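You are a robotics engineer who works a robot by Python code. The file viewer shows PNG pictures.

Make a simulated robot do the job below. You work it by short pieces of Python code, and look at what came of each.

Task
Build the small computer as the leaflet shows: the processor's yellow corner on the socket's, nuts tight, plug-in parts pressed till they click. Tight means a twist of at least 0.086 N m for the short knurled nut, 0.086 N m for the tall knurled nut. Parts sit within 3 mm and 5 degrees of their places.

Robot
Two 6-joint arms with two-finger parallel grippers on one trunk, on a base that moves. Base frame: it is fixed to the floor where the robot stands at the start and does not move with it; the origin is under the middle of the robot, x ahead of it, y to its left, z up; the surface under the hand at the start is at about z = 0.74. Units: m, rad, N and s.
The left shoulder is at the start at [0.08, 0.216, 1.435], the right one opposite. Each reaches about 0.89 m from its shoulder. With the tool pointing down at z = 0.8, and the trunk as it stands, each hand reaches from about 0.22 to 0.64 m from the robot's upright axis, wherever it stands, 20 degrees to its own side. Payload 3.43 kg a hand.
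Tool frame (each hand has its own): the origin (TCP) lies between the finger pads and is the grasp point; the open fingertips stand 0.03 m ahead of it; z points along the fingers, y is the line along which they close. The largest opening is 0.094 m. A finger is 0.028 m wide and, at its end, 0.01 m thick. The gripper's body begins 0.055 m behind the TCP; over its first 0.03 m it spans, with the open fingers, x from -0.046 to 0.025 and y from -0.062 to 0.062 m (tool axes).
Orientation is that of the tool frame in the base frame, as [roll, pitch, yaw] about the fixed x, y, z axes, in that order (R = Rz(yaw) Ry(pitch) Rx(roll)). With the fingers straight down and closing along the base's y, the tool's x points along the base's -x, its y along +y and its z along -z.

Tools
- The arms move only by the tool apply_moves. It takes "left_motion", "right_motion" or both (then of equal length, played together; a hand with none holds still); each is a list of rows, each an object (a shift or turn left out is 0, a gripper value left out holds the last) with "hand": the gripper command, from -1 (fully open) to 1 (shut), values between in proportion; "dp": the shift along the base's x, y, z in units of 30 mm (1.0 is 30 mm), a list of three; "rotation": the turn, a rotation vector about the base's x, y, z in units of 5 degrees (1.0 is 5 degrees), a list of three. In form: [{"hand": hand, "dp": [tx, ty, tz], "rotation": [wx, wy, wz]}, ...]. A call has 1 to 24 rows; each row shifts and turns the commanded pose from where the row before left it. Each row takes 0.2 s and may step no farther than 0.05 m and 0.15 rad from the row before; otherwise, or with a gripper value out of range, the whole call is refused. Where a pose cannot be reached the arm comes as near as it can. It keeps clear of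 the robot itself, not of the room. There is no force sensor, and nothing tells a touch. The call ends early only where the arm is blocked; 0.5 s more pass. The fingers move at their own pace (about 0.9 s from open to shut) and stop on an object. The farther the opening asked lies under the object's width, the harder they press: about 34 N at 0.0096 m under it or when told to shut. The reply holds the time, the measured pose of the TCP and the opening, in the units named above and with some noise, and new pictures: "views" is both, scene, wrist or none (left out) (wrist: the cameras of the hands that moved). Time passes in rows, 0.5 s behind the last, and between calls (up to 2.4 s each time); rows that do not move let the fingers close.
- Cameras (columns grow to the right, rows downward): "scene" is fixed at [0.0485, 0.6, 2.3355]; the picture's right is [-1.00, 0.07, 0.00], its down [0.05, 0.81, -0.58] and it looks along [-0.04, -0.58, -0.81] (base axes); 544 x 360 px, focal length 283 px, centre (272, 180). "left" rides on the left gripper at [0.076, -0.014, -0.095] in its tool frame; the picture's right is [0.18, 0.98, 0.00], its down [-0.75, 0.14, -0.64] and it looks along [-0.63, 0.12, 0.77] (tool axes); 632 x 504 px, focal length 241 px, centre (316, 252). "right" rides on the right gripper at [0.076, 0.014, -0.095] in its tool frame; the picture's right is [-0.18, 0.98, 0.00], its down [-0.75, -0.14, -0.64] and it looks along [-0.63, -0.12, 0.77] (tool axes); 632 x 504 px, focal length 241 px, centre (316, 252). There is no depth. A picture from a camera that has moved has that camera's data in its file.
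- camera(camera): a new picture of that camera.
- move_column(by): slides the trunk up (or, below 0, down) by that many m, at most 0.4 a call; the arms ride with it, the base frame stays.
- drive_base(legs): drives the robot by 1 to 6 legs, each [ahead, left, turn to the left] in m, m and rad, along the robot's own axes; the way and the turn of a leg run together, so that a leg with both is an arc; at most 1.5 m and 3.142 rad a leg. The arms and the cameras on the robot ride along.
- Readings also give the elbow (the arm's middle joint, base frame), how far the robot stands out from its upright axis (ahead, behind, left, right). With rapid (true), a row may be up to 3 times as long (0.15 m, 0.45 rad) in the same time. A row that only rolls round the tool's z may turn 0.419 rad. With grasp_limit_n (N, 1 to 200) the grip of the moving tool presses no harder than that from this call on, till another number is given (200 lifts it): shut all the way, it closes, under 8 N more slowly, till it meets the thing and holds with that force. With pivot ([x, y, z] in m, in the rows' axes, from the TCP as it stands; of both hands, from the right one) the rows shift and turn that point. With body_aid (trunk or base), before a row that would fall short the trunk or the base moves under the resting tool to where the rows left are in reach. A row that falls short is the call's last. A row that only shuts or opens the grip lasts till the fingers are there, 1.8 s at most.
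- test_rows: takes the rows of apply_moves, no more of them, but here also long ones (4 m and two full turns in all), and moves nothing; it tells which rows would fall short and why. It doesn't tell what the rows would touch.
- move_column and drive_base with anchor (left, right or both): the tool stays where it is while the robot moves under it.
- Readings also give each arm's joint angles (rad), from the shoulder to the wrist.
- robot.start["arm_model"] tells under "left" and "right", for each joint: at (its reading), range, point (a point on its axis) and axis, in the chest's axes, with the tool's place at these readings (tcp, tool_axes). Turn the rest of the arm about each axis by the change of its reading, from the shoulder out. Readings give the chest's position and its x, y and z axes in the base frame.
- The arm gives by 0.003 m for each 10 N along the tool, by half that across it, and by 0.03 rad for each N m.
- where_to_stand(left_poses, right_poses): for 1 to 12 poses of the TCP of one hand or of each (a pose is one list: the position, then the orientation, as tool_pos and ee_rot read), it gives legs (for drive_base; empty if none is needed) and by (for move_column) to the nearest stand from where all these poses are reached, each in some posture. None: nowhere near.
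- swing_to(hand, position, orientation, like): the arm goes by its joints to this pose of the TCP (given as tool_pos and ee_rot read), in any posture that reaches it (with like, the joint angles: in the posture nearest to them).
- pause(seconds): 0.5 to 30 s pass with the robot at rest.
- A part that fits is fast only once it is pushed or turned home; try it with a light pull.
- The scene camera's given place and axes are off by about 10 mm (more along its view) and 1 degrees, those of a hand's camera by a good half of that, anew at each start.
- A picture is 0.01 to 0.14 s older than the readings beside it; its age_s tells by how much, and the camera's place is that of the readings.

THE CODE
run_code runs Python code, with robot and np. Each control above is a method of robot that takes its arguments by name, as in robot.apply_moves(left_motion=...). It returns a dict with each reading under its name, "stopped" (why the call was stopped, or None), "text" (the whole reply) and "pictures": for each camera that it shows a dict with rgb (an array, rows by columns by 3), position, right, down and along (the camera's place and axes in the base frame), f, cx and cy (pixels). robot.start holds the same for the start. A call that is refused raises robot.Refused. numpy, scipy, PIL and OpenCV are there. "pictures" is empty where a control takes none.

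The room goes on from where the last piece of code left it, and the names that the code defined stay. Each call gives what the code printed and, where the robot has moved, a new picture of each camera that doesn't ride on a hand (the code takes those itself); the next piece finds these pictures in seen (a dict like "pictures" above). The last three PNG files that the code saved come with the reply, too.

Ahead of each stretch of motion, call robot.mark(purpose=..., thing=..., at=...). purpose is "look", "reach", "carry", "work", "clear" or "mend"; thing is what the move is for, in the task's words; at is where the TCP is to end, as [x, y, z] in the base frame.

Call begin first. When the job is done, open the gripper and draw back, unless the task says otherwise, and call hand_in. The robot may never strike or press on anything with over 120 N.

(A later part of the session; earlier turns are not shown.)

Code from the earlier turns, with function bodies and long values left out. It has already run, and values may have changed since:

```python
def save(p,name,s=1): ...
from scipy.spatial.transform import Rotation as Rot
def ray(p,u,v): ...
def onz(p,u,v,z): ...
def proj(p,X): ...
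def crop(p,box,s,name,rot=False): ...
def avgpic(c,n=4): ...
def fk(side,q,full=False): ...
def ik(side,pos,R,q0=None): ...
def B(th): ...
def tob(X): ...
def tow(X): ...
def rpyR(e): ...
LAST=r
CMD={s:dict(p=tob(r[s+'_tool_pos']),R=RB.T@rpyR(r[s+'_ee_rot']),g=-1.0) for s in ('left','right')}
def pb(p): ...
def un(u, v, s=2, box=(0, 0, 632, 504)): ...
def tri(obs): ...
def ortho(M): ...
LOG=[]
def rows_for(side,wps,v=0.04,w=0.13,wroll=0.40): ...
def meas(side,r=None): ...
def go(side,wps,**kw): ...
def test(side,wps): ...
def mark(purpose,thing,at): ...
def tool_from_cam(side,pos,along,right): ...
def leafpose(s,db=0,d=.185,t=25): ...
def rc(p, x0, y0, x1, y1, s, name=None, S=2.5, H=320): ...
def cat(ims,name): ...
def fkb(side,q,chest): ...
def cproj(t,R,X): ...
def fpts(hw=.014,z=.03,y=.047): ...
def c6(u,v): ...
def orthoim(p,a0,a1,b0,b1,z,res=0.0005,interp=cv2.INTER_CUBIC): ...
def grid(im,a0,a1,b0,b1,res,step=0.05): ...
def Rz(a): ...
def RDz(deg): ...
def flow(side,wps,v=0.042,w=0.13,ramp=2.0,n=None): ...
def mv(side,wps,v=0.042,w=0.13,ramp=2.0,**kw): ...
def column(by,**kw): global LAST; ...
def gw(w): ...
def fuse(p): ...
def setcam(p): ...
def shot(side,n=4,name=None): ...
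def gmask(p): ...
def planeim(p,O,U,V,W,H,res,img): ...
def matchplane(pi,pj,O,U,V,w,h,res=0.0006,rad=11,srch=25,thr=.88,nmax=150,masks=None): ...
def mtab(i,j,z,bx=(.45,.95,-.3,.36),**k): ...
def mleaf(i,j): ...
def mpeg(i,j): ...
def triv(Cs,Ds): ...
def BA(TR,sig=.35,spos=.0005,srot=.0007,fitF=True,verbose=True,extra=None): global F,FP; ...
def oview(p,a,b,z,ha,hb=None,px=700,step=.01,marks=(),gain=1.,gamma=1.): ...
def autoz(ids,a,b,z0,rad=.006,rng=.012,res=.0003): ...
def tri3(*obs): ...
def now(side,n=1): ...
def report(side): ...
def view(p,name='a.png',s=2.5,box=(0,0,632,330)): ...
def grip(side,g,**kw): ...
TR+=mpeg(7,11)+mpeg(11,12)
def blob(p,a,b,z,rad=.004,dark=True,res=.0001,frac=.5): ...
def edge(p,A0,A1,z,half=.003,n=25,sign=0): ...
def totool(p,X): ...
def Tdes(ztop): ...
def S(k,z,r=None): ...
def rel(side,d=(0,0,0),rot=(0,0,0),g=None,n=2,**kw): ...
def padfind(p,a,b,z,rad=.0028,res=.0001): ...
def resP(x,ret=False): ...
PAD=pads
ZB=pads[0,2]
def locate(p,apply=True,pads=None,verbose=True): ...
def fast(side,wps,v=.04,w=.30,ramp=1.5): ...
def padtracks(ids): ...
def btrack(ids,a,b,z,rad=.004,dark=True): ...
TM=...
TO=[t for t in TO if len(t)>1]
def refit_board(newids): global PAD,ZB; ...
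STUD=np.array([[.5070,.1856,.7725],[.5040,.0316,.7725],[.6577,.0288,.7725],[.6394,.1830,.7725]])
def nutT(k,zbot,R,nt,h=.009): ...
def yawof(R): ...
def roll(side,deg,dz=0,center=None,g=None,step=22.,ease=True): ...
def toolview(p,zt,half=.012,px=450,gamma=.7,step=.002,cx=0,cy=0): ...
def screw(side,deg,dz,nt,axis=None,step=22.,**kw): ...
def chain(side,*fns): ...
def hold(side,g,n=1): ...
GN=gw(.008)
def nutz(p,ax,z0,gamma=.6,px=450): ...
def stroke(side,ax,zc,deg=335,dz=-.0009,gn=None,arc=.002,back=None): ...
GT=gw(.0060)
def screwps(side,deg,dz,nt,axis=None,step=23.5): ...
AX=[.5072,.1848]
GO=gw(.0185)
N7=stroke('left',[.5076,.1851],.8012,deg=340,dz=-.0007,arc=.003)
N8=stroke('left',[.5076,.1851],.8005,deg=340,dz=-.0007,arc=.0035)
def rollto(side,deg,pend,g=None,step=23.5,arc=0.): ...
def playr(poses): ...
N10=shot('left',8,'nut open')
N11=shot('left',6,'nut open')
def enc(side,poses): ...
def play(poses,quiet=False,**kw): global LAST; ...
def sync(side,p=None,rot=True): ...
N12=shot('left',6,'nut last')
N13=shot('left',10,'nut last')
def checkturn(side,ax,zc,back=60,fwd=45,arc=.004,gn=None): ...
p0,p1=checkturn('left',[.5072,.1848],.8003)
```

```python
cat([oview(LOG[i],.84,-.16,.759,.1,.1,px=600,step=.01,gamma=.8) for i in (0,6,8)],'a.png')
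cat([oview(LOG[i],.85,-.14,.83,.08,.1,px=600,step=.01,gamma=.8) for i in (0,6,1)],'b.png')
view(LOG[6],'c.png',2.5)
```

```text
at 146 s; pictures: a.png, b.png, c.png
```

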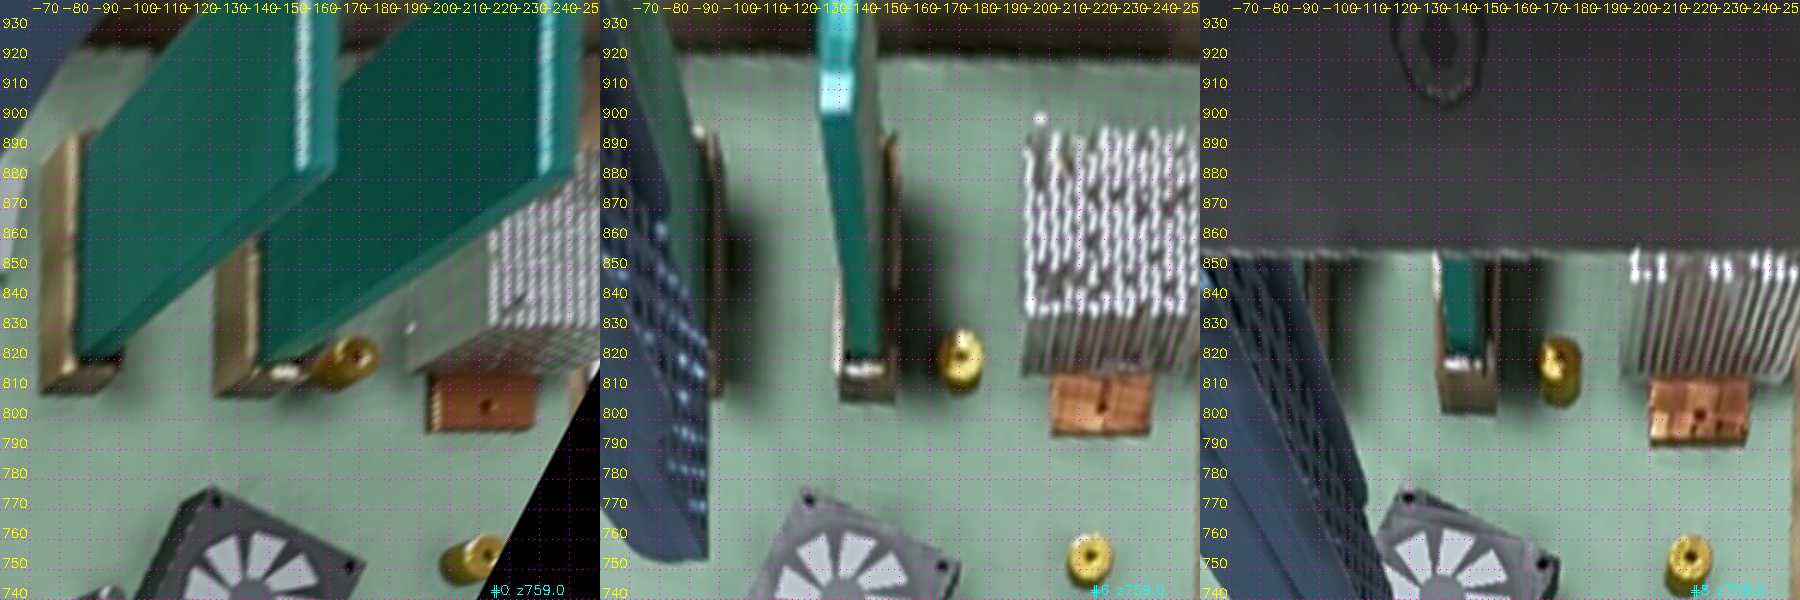

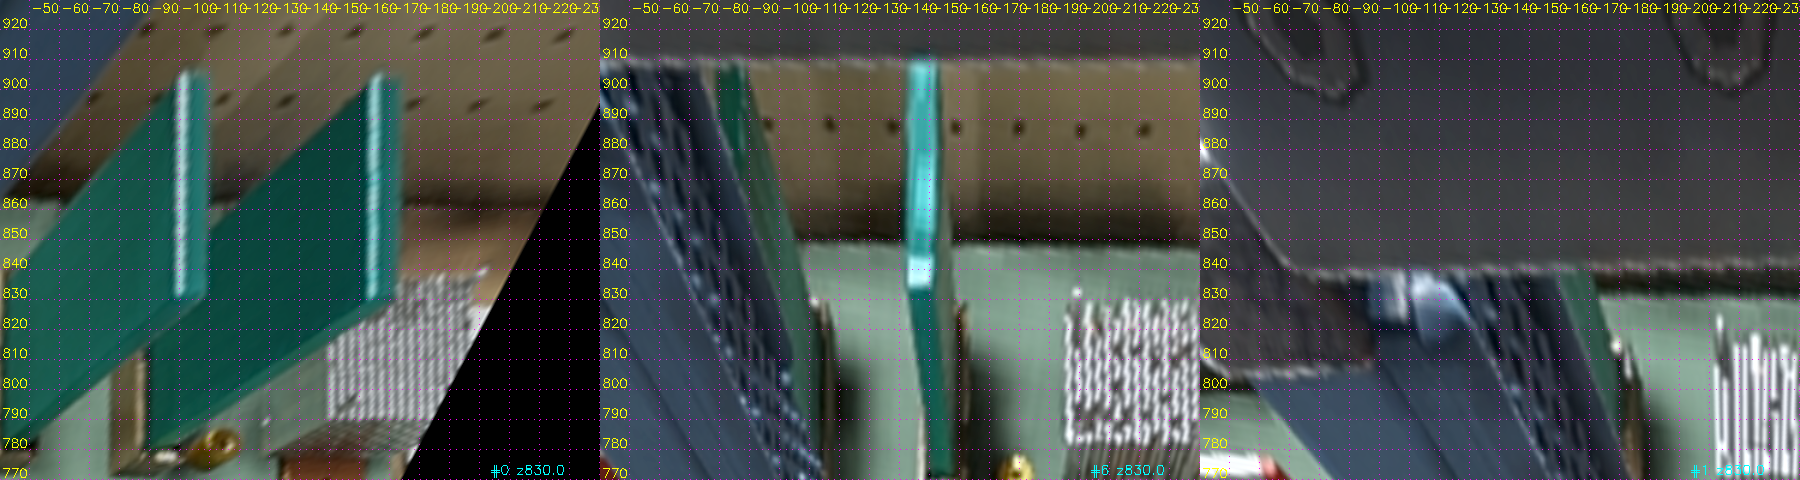

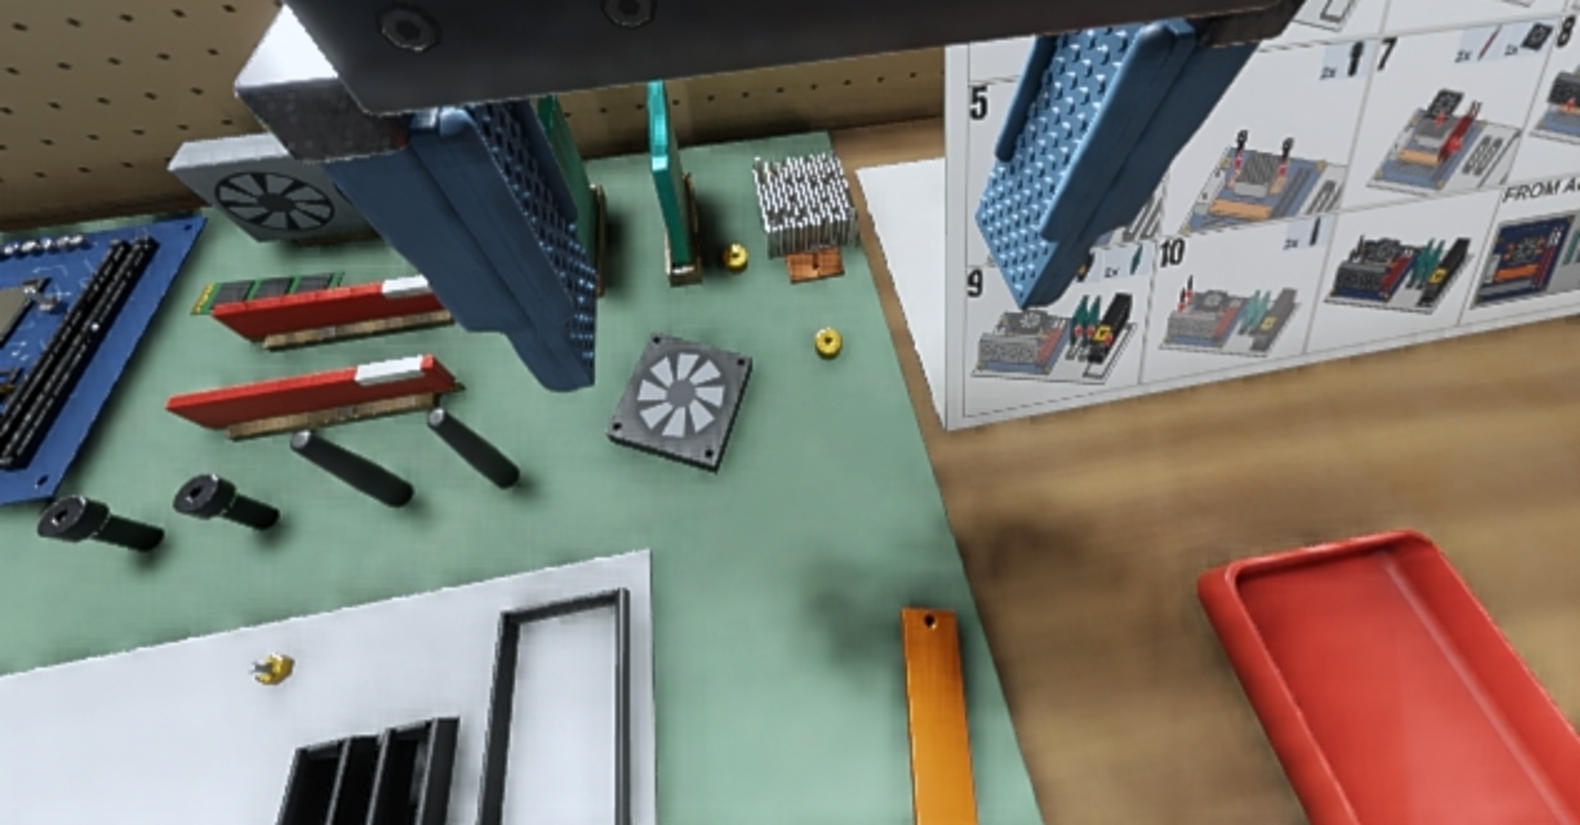

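```python
def px(i,u,v,s=2.5,H=330): return (LOG[i],632-u/s,H-v/s)
print('leaf BL',onz(*px(6,948,430),.748),onz(*px(8,1005,329),.748))
print('leaf edge',tri([px(6,948,430),px(8,1005,329)]))
print('drive2 top front',tri3((6,834,-147,830),(0,831,-165,830)))
tC=btrack([0,6,8],.7547,-.2233,.759,.005); tD=btrack([0,6,8],.821,-.180,.759,.005)
for t in (tC,tD): print(tri([(LOG[i],u,v) for i,u,v in t[1:]]),tri([(LOG[i],u,v) for i,u,v in t]))
cat([oview(LOG[i],.512,.042,.7735,.016,px=450,step=.002,gamma=.6) for i in (19,20,40,48)],'a.png')
cat([oview(LOG[i],.65,.038,.7735,.016,px=450,step=.002,gamma=.6) for i in (19,17,24,35)],'b.png')
```

```text
leaf BL [ 0.6986 -0.2749  0.748 ] [ 0.6978 -0.2724  0.748 ]
leaf edge (array([ 0.702 , -0.2778,  0.7377]), [array([0.4, 0.3]), array([-0.6, -0.3])])
drive2 top front (array([ 0.82  , -0.1486,  0.8448]), [array([0. , 0.1]), array([ 0. , -0.1])])
   0 [ 753.3 -226.   759. ] 5.3   6 [ 754.8 -223.5  759. ] 4.1   8 [ 754.5 -223.7  759. ] 4.1
   0 [ 822.7 -177.9  759. ] 7.3   6 [ 821.7 -177.6  759. ] 6.8   8 [ 821.3 -180.9  759. ] 3.2
(array([ 0.7551, -0.2237,  0.7583]), [array([-0.1, -0. ]), array([0.1, 0. ])]) (array([ 0.7526, -0.2229,  0.762 ]), [array([0.1, 0.4]), array([-0.1, -0.5]), array([0. , 0.3])])
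(array([ 0.8219, -0.1793,  0.7585]), [array([-1.1,  0.1]), array([ 1.4, -0.1])]) (array([ 0.8233, -0.1793,  0.7572]), [array([ 0. , -0.2]), array([-1.1,  0.3]), array([ 1.4, -0.1])])
at 146 s; pictures: a.png, b.png
```

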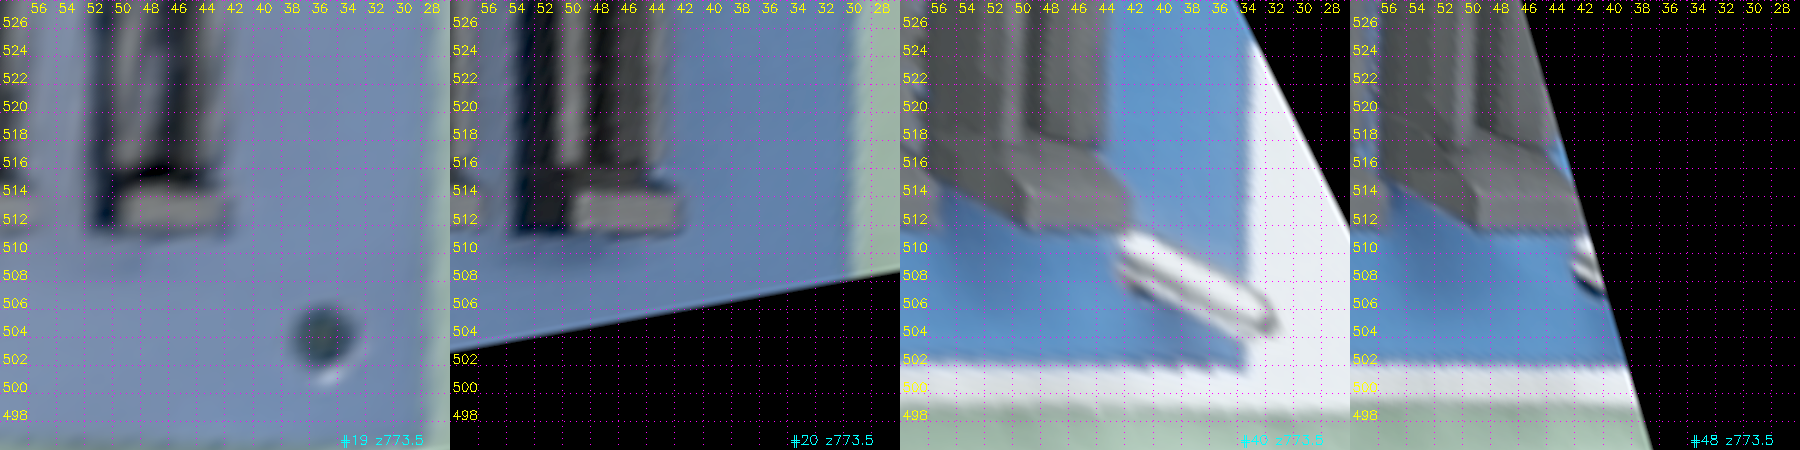

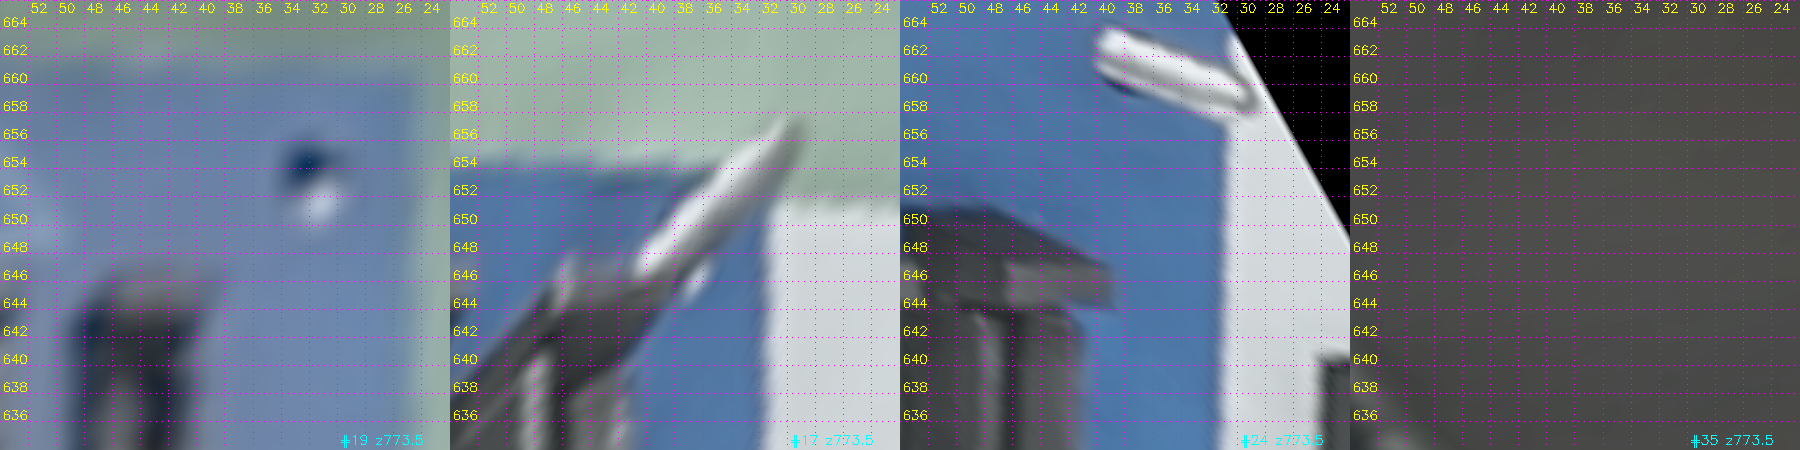

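```python
STUD[0,:2]=[.5072,.1848]; STUD[1,:2]=[.5040,.0308]; STUD[2,:2]=[.6580,.0282]
def clearance(k,yaw,nx,w,obst):
    R=RDz(yaw); pts=np.array([[x-nx,s*y,0] for x in np.linspace(-.014,.014,29) for y in np.linspace(w/2,w/2+.0105,8) for s in(-1,1)])
    X=STUD[k]+pts@R.T; d=[]
    for a0,a1,b0,b1 in obst:
        d.append(np.hypot(np.maximum(0,np.maximum(a0-X[:,0],X[:,0]-a1)),np.maximum(0,np.maximum(b0-X[:,1],X[:,1]-b1))).min())
    return min(d)*1e3
OB=[(.5114,.60,.0414,.065),(.56,.647,.039,.062),(.549,.629,-.005,.0135)]
for k,nx,ys in [(1,-.0095,range(-20,130,5)),(2,.006,range(-110,30,5)),(2,.0095,range(-120,30,5))]:
    print(k,nx,[(y,round(min(clearance(k,y,nx,w,OB) for w in (.014,.0185)),1)) for y in ys])
mark('clear','short knurled nut',[.79,.24,.848])
grip('left',GO)
sync('right',rot=False)
NC=np.array([.7549,-.2237,.7587]); R_=RDz(88); Tc=NC-R_@np.array([-.0095,0,.0255])
mark('reach','short knurled nut',Tc)
pl=flow('left',[dict(p=[.508,.184,.83],v=.02),dict(p=[.53,.184,.847],R=RDz(-165)),dict(p=[.68,.19,.847],R=RDz(-125),g=gw(.032)),dict(p=[.78,.23,.85],R=RDz(-90))],v=.04,ramp=1.5)
pr=flow('right',[dict(p=[.72,-.215,.855],R=RDz(70),g=gw(.024)),dict(p=Tc+[-.003,0,.045],R=R_),dict(p=Tc+[0,0,.018],v=.015)],ramp=1.5)
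play({'left':pl,'right':pr})
M1=shot('left',4,'park'); N1=shot('right',6,'over nut C'); view(N1); view(M1,'b.png')
print(N1['T'],blob(N1,*NC,.005))
```

```text
1 -0.0095 [(-20, np.float64(0.0)), (-15, np.float64(0.0)), (-10, np.float64(0.0)), (-5, np.float64(1.2)), (0, np.float64(2.9)), (5, np.float64(3.8)), (10, np.float64(4.6)), (15, np.float64(5.4)), (20, np.float64(6.1)), (25, np.float64(6.7)), (30, np.float64(7.4)), (35, np.float64(8.1)), (40, np.float64(8.8)), (45, np.float64(9.5)), (50, np.float64(10.2)), (55, np.float64(10.9)), (60, np.float64(10.2)), (65, np.float64(9.5)), (70, np.float64(8.8)), (75, np.float64(8.1)), (80, np.float64(7.4)), (85, np.float64(6.7)), (90, np.float64(6.1)), (95, np.float64(4.4)), (100, np.float64(2.7)), (105, np.float64(1.1)), (110, np.float64(0.0)), (115, np.float64(0.0)), (120, np.float64(0.0)), (125, np.float64(0.0))]
2 0.006 [(-110, np.float64(0.0)), (-105, np.float64(0.0)), (-100, np.float64(0.0)), (-95, np.float64(1.1)), (-90, np.float64(2.8)), (-85, np.float64(3.7)), (-80, np.float64(4.6)), (-75, np.float64(5.3)), (-70, np.float64(5.9)), (-65, np.float64(6.6)), (-60, np.float64(7.4)), (-55, np.float64(8.3)), (-50, np.float64(9.2)), (-45, np.float64(10.1)), (-40, np.float64(9.4)), (-35, np.float64(8.5)), (-30, np.float64(7.6)), (-25, np.float64(6.8)), (-20, np.float64(6.1)), (-15, np.float64(5.5)), (-10, np.float64(4.7)), (-5, np.float64(3.9)), (0, np.float64(3.0)), (5, np.float64(1.3)), (10, np.float64(0.0)), (15, np.float64(0.0)), (20, np.float64(0.0)), (25, np.float64(0.0))]
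2 0.0095 [(-120, np.float64(0.0)), (-115, np.float64(0.0)), (-110, np.float64(0.0)), (-105, np.float64(1.3)), (-100, np.float64(2.9)), (-95, np.float64(4.6)), (-90, np.float64(6.3)), (-85, np.float64(7.2)), (-80, np.float64(8.1)), (-75, np.float64(8.8)), (-70, np.float64(9.4)), (-65, np.float64(10.1)), (-60, np.float64(10.7)), (-55, np.float64(11.4)), (-50, np.float64(12.2)), (-45, np.float64(12.5)), (-40, np.float64(12.3)), (-35, np.float64(11.6)), (-30, np.float64(10.9)), (-25, np.float64(10.2)), (-20, np.float64(9.6)), (-15, np.float64(8.9)), (-10, np.float64(8.2)), (-5, np.float64(7.4)), (0, np.float64(6.5)), (5, np.float64(4.8)), (10, np.float64(3.1)), (15, np.float64(1.5)), (20, np.float64(0.0)), (25, np.float64(0.0))]
left t 146.7 cmd [0.5073 0.1847 0.8003] is-cmd mm [-1.3  0.5 -0.8] rot err deg [0.52 0.02 0.06] w 0.0182 q [-0.298, -0.208, 0.0, 2.044, -0.009, -1.84, -2.702] chest z 1.3187
left t 150.2 cmd [0.7801 0.2301 0.8501] is-cmd mm [ 0.  -0.3 -1.9] rot err deg [0.18 0.18 0.27] w 0.0322 q [-0.08, 0.559, 0.0, 1.196, -0.003, -1.759, -1.517] chest z 1.3187
right t 150.2 cmd [ 0.7546 -0.2333  0.8021] is-cmd mm [ 0.9  0.7 -0.8] rot err deg [-0.03  0.05 -0.28] w 0.0238 q [0.145, 0.442, 0.0, 1.243, 0.0, -1.684, -1.648] chest z 1.3187
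shot 53 left park
shot 54 right over nut C
[ 0.7556 -0.2328  0.8013] (array([ 0.7542, -0.2254,  0.7587]), np.float64(0.005135055108902457))
at 150 s; pictures: scene, a.png, b.png
```

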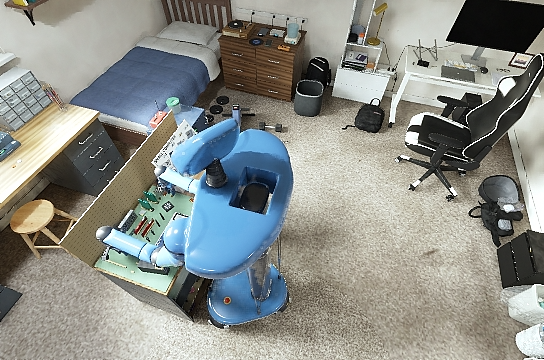

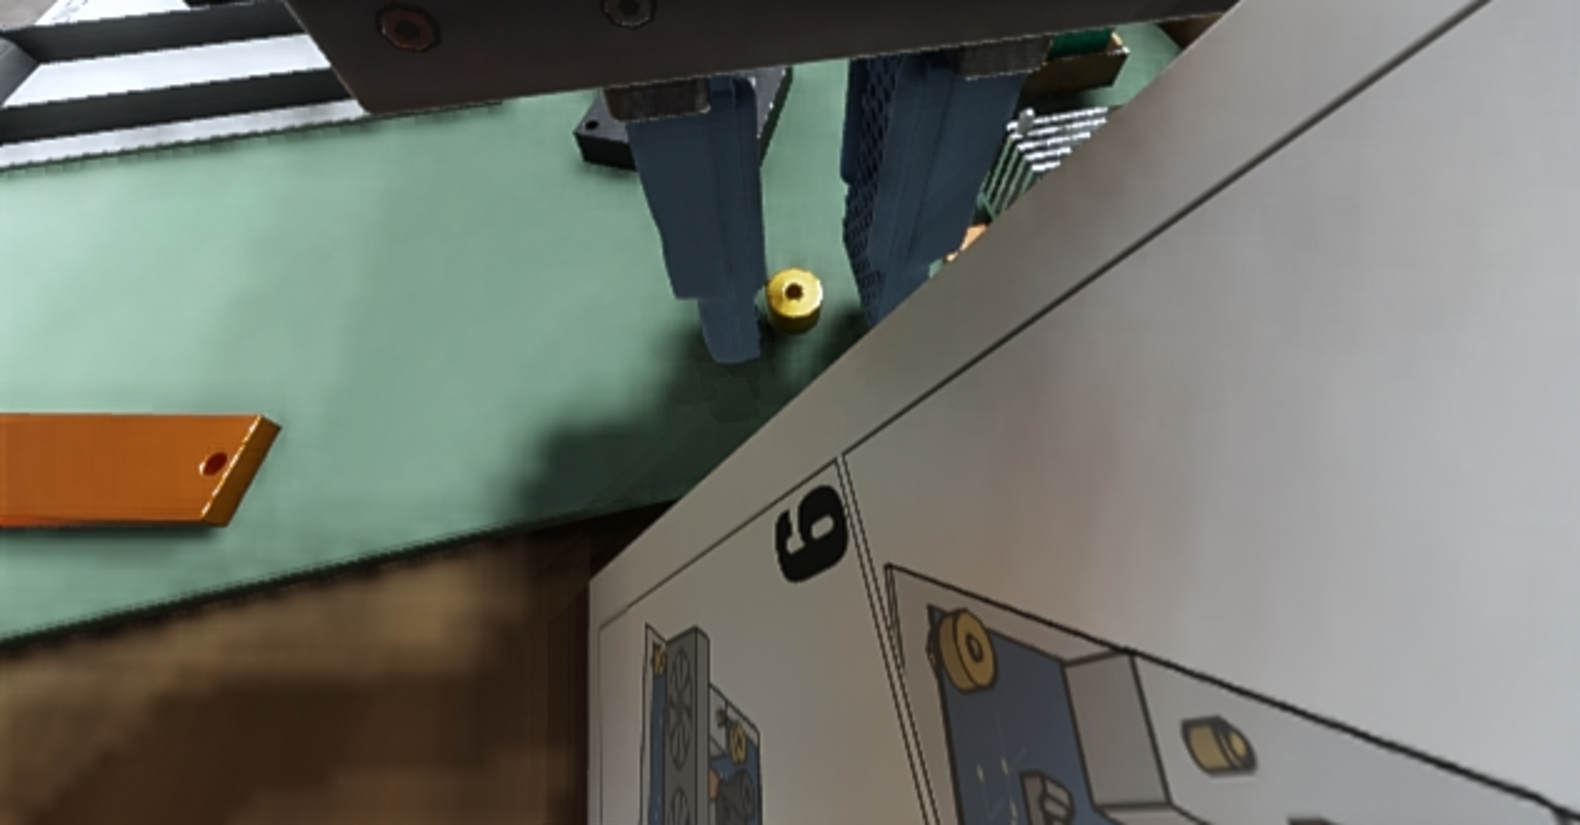

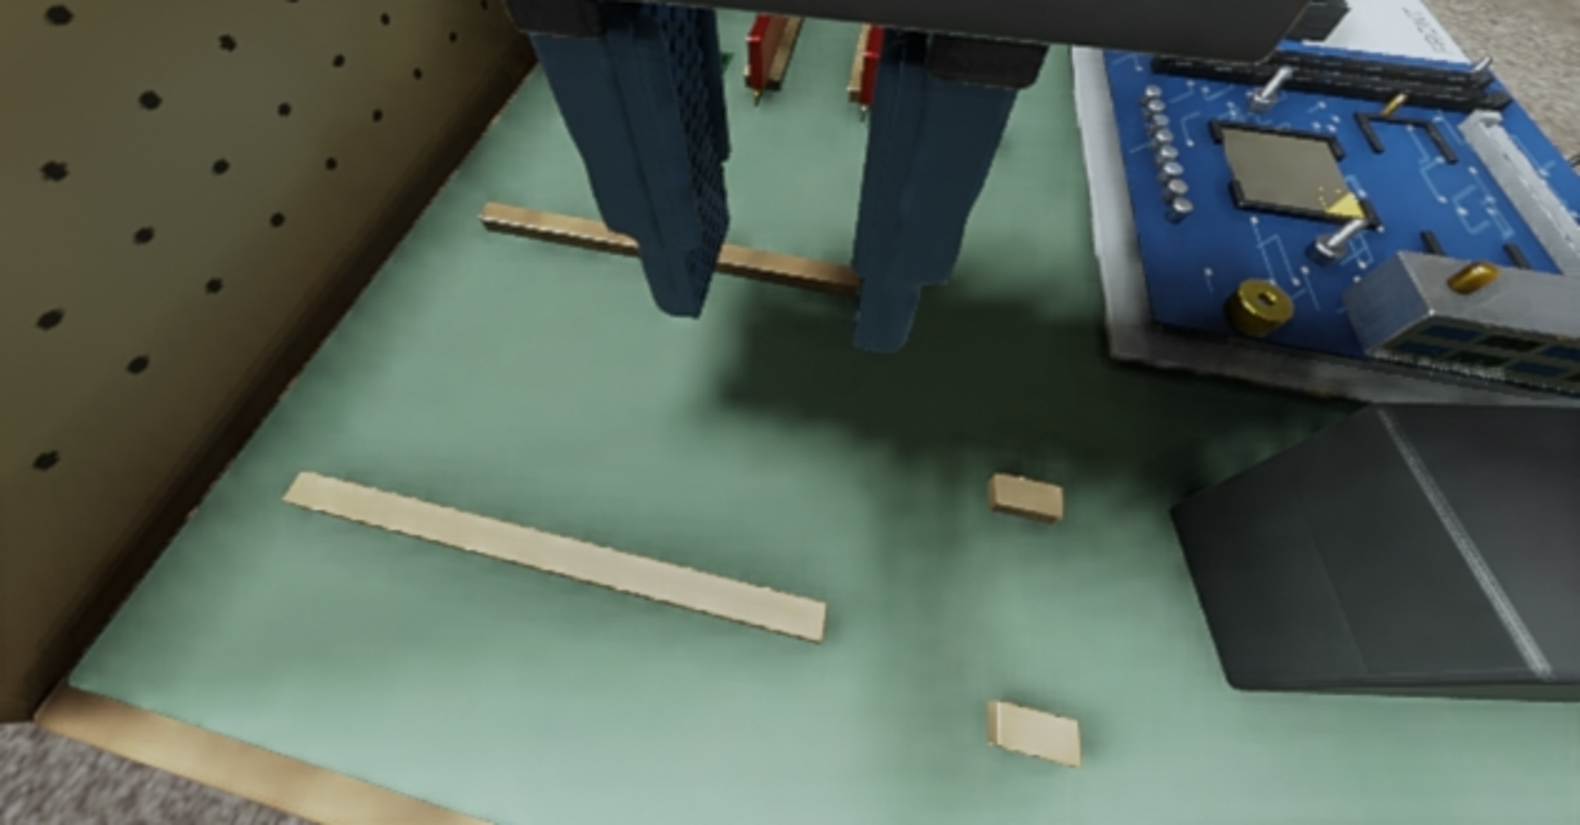

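```python
cat([oview(LOG[i],*NC,.012,px=500,step=.002,gamma=.9,marks=[list(NC)+[.0072]]) for i in (N1['id'],8,6)],'a.png')
```

```text
at 150 s; pictures: a.png
```

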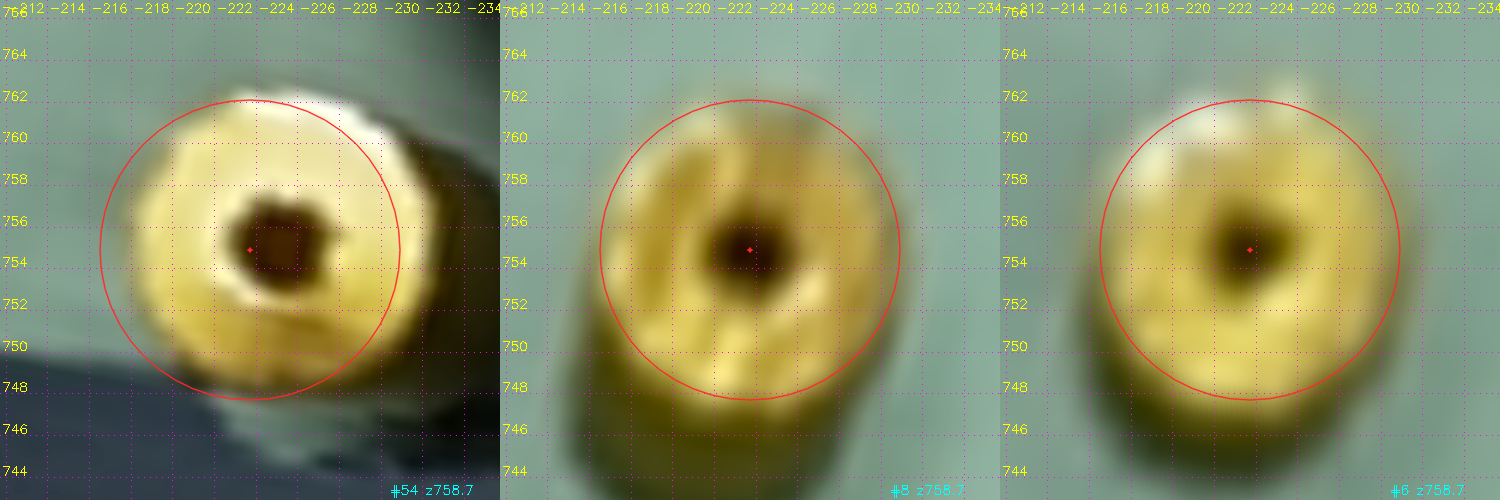

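```python
sync('right',N1)
mv('right',[dict(p=[.7547,-.2336,.7842],R=RDz(88))],v=.012,ramp=1)
grip('right',GN)
N2=shot('right',6,'nut C gripped'); print(N2['T'])
zt=N2['T'][2]-.7587
R_=RDz(100); nut_t=np.array([-.009,0,zt]); T=nutT(1,.7765,R_,nut_t,.0098)
mark('carry','short knurled nut',T-[0,0,.008])
mv('right',[dict(p=[.752,-.232,.805],v=.02),dict(p=[.72,-.215,.832]),dict(p=[.60,-.10,.832],R=RDz(94)),dict(p=T+[.01,-.01,.02],R=R_),dict(p=T,v=.012)],v=.04,ramp=1.5)
N3=shot('right',6,'nut over FR'); locate(N3); view(N3)
cat([toolview(N2,zt,px=600,gamma=.6,cx=-.009),toolview(N3,zt,px=600,gamma=.6,cx=-.009),oview(N3,*STUD[1],.02,px=600,step=.002,gamma=.6,marks=[list(STUD[1]),list(STUD[1][:2])+[ZB,.002]])],'b.png')
print(N3['T'])
```

```text
right t 151.0 cmd [ 0.7546 -0.2336  0.7842] is-cmd mm [-0.4  0.5 -0.8] rot err deg [0.02 0.22 0.25] w 0.0238 q [0.145, 0.44, 0.0, 1.19, 0.0, -1.632, -1.656] chest z 1.3187
right t 151.8 cmd [ 0.7546 -0.2336  0.7842] is-cmd mm [-1.6  0.7 -0.2] rot err deg [-0.04  0.2   0.24] w 0.014 q [0.145, 0.436, 0.0, 1.196, -0.002, -1.635, -1.656] chest z 1.3187
shot 55 right nut C gripped
[ 0.7531 -0.2328  0.7841]
right t 154.9 cmd [0.5056 0.022  0.8115] is-cmd mm [-1.3  0.7  0.2] rot err deg [ 0.09  0.15 -0.01] w 0.014 q [-0.63, -0.082, 0.0, 1.962, 0.003, -1.881, -1.086] chest z 1.3187
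shot 56 right nut over FR
locate: too few pads 1
[0.5047 0.0224 0.8114]
at 155 s; pictures: scene, a.png, b.png
```

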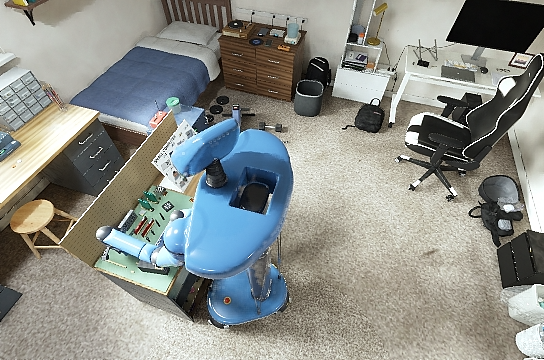

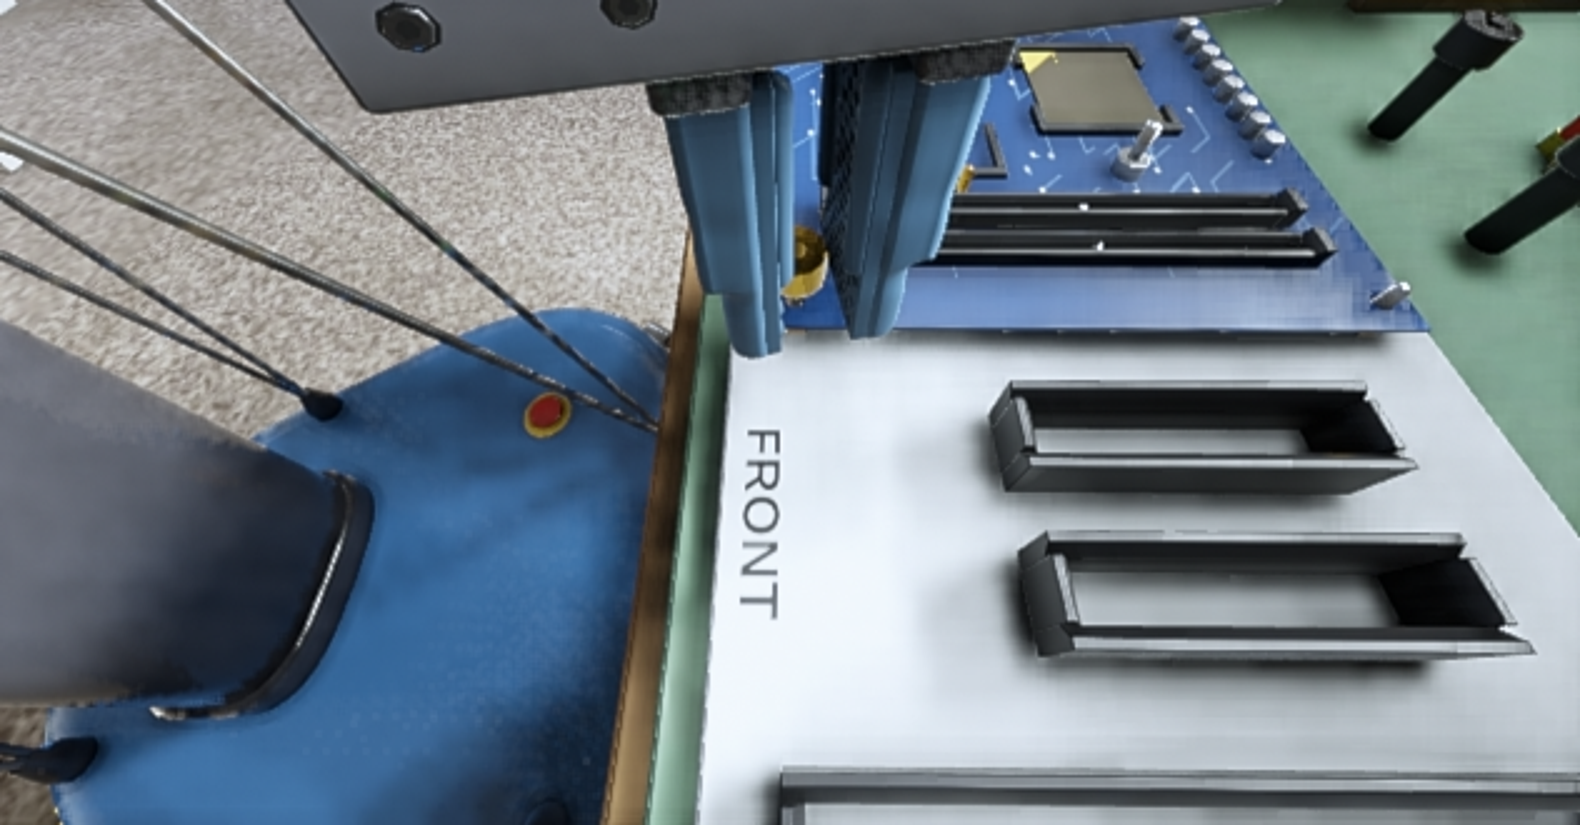

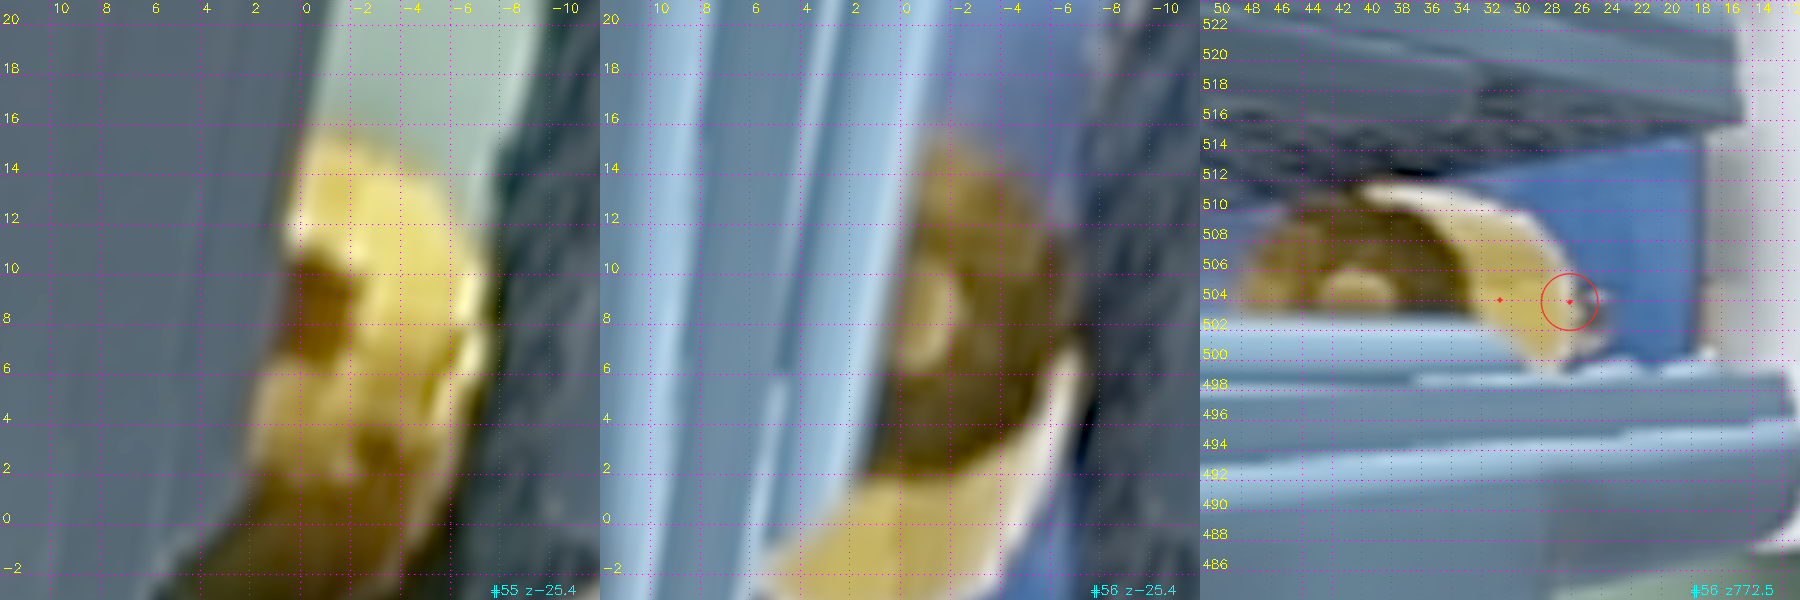

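```python
cat([oview(N3,.61,.08,ZB,.06,.065,px=900,step=.01,marks=[list(q) for q in PAD]),oview(LOG[24],.61,.08,ZB,.06,.065,px=900,step=.01,marks=[list(q) for q in PAD])],'a.png')
cat([oview(N3,.505,.06,ZB,.03,.06,px=1000,step=.005,marks=[list(q) for q in PAD]+[list(STUD[1][:2])+[ZB,.002]])],'b.png')
print('board right edge',edge(N3,[.53,.0226],[.66,.0201],ZB,.002),edge(LOG[18],[.53,.0226],[.66,.0201],ZB,.002),edge(LOG[24],[.52,.0226],[.65,.0201],ZB,.002))
print('tray front',edge(N3,[.4845,-.05],[.4857,.015],.753,.003),edge(LOG[10],[.4845,-.05],[.4857,.015],.753,.003))
```

```text
board right edge (array([529.98,  21.67, 764.64]), array([659.98,  18.81, 764.64]), np.float64(-1.26), np.float64(0.1)) (array([530.01,  23.24, 764.64]), array([660.01,  20.63, 764.64]), np.float64(-1.15), np.float64(0.02)) (array([520.02,  23.77, 764.64]), array([650.02,  20.96, 764.64]), np.float64(-1.24), np.float64(0.02))
tray front (array([484.27, -50.  , 753.  ]), array([485.5,  15. , 753. ]), np.float64(88.91), np.float64(0.06)) (array([484.26, -50.  , 753.  ]), array([485.23,  15.01, 753.  ]), np.float64(89.14), np.float64(0.06))
at 155 s; pictures: a.png, b.png
```

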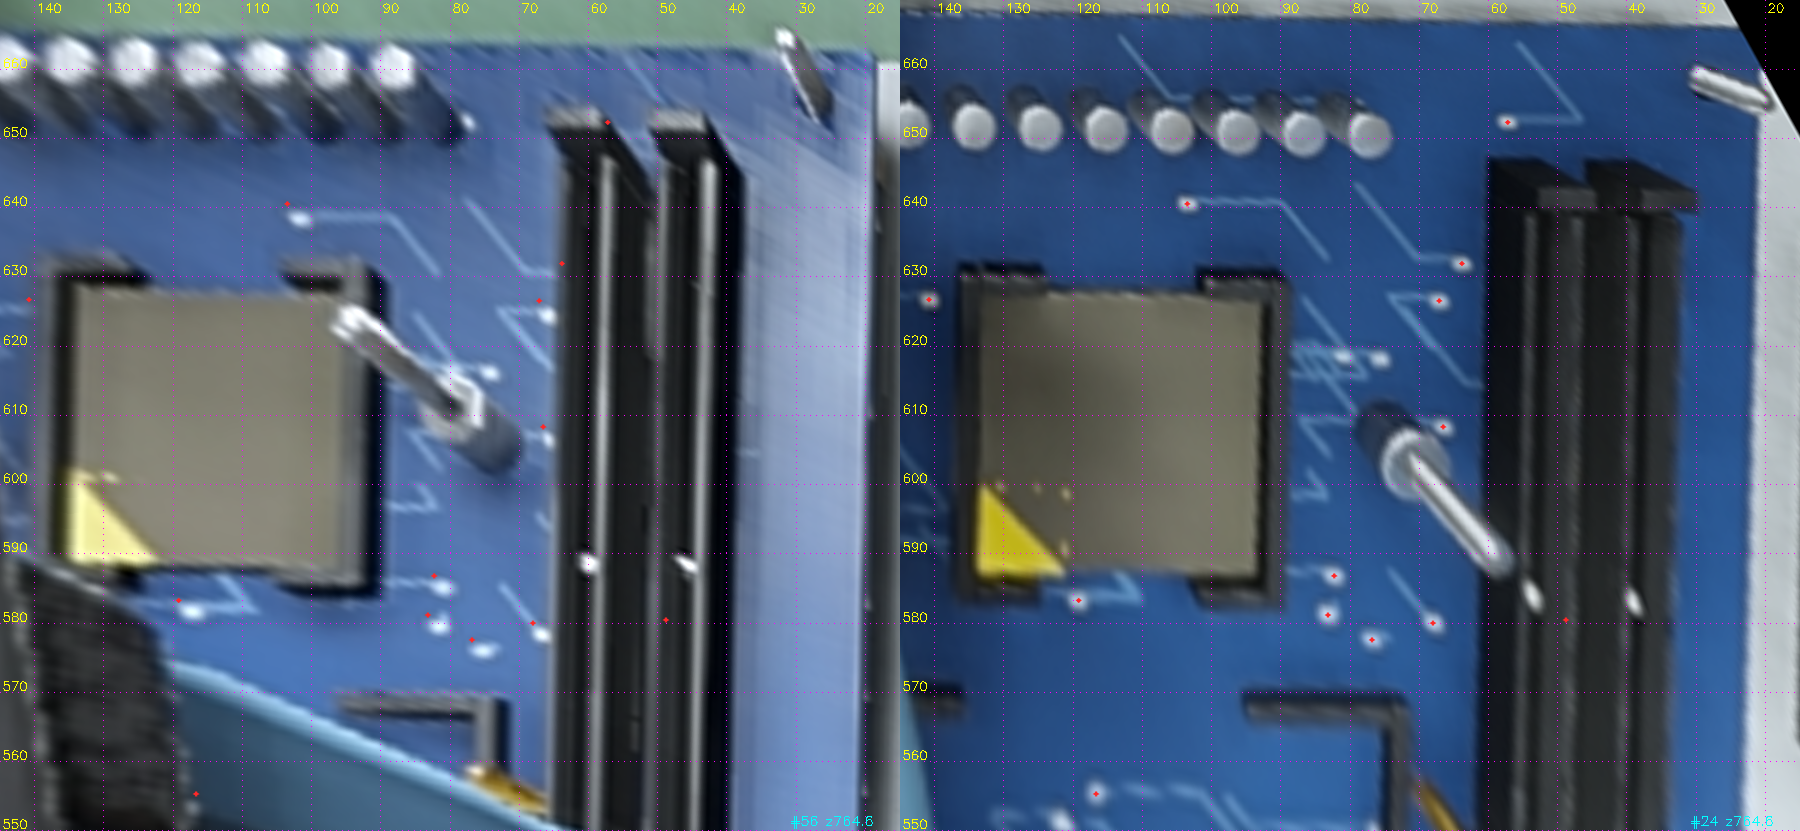

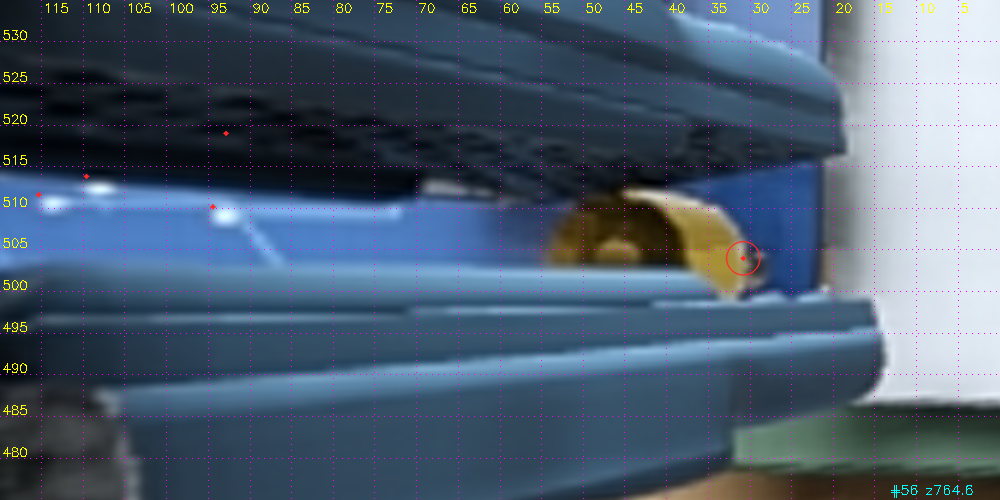

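```python
def padobs_manual(p,shift,tol=.001):
    Xs=[];O=[]
    for q in PAD:
        uv=proj(p,q)
        if not(6<uv[0]<626 and 6<uv[1]<498): continue
        f=padfind(p,q[0]+shift[0],q[1]+shift[1],q[2])
        if f is not None and np.linalg.norm(f[:2]-q[:2]-shift)<tol: Xs.append(q);O.append(proj(p,f))
    p['padobs']=(np.array(Xs),np.array(O)); print(len(Xs),((np.array([onz(p,*o,ZB) for o in O])-Xs)*1e3)[:,:2].round(1).tolist())
padobs_manual(N3,np.array([-.0016,-.0016]))
tC=[(54,*proj(LOG[54],[.7551,-.2253,.7587])),(8,*proj(LOG[8],[.7547,-.2236,.7587])),(6,*proj(LOG[6],[.7549,-.2236,.7587]))]
h0=tri([px(8,1003,580),px(6,931,621)])[0]; print(h0)
tO=btrack([8,6,54],*h0,.005)
def alltracks(ids):
    T=[]
    for q in PAD:
        t=[]
        for i in ids:
            Xs,O=LOG[i]['padobs']; k=np.where(np.linalg.norm(Xs-q,axis=1)<1e-5)[0]
            if len(k): t.append((i,*O[k[0]]))
        if len(t)>1: T.append(t)
    return T
LIDS=[17,18,22,24,26,35,40,47,51]
PT=alltracks(LIDS+[56])
import time; t0=time.time()
Pp,X,n,em=BA(TR+TM+TO+PT+[tC,tO],verbose=True); print(time.time()-t0)
```

```text
12 [[-1.4, -1.4], [-1.6, -1.6], [-1.0, -1.8], [-1.0, -1.5], [-1.6, -1.6], [-1.7, -1.3], [-1.6, -1.7], [-1.7, -1.2], [-1.6, -2.0], [-1.8, -0.7], [-2.1, -1.3], [-2.2, -1.8]]
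[ 0.6226 -0.2381  0.7494]
   8 [ 622.7 -238.2  749.4] 4.4   6 [ 622.9 -237.6  749.4] 3.7   54 [ 624.1 -238.9  749.4] 7.8
left dt mm [-3.22 -0.85  7.66] +- [0.26 0.18 0.67] drot deg [-0.24 -0.23 -0.17] +- [0.05 0.06 0.05]
right dt mm [-4.48  2.1   3.2 ] +- [0.37 0.21 0.66] drot deg [-0.18 -0.25  0.09] +- [0.05 0.1  0.05]
f 240.42705748311087 finger [0.0137 0.0301 0.0007] median px 0.07321279526189843 >1.5px 15 of 1088 finger res [ 0.2 -0.5  0.7 -0.4  0.5  0.1  0.1 -0.1  0.1  1.6 -0.3  1.2  0.4 -1.6
  1.5 -0.3  0.2  0.8 -0.6 -1.1]
{np.int64(0): [0.7, -0.5, 0.0, -0.2, -0.4, -0.2], np.int64(1): [-0.0, -0.8, 0.0, 0.1, 0.2, -0.8], np.int64(2): [0.9, 0.8, -0.8, 0.2, -0.2, -0.2], np.int64(3): [-0.3, 0.3, 0.7, -0.2, -0.1, 0.5], np.int64(4): [-0.1, -0.6, -0.4, -0.9, -0.2, 0.1], np.int64(5): [-0.6, -0.9, -0.4, -0.2, 0.2, 0.4], np.int64(6): [-0.3, -0.4, -0.1, 0.1, 0.2, 0.3], np.int64(7): [0.5, 0.2, -0.2, 0.2, -0.1, -0.4], np.int64(8): [0.3, 0.2, -0.4, 0.4, -0.0, -0.4], np.int64(9): [-0.2, 0.3, -0.0, 0.2, 0.1, 0.1], np.int64(10): [-0.0, 0.3, 0.0, -0.3, 0.0, 0.2], np.int64(11): [-0.5, 0.9, 0.1, 0.1, 0.1, -0.4], np.int64(12): [0.1, 0.1, -0.0, 0.0, -0.0, 0.1], np.int64(17): [-1.6, -0.5, -1.0, 0.3, 0.1, -0.2], np.int64(18): [-0.3, 0.3, -0.7, 0.0, -0.0, -0.5], np.int64(22): [0.3, -0.1, 0.6, -0.0, -0.2, 0.2], np.int64(24): [-0.1, 0.3, 0.3, -0.1, 0.0, 0.0], np.int64(26): [-0.5, -0.2, -0.9, 0.1, 0.1, 0.1], np.int64(35): [1.1, -0.3, 1.0, -0.2, 0.0, 0.0], np.int64(40): [-0.2, 0.4, 0.0, -0.0, 0.0, -0.2], np.int64(47): [-0.1, 0.9, 0.5, -0.0, 0.1, 0.7], np.int64(51): [-0.9, -0.7, -0.0, 0.0, 0.1, -0.2], np.int64(54): [0.1, -0.2, 0.9, -0.0, 0.1, 0.2], np.int64(56): [1.5, 0.7, 0.8, 0.1, -0.2, -0.1]}
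8.853201150894165
at 155 s; pictures: none, as the robot has not moved
```

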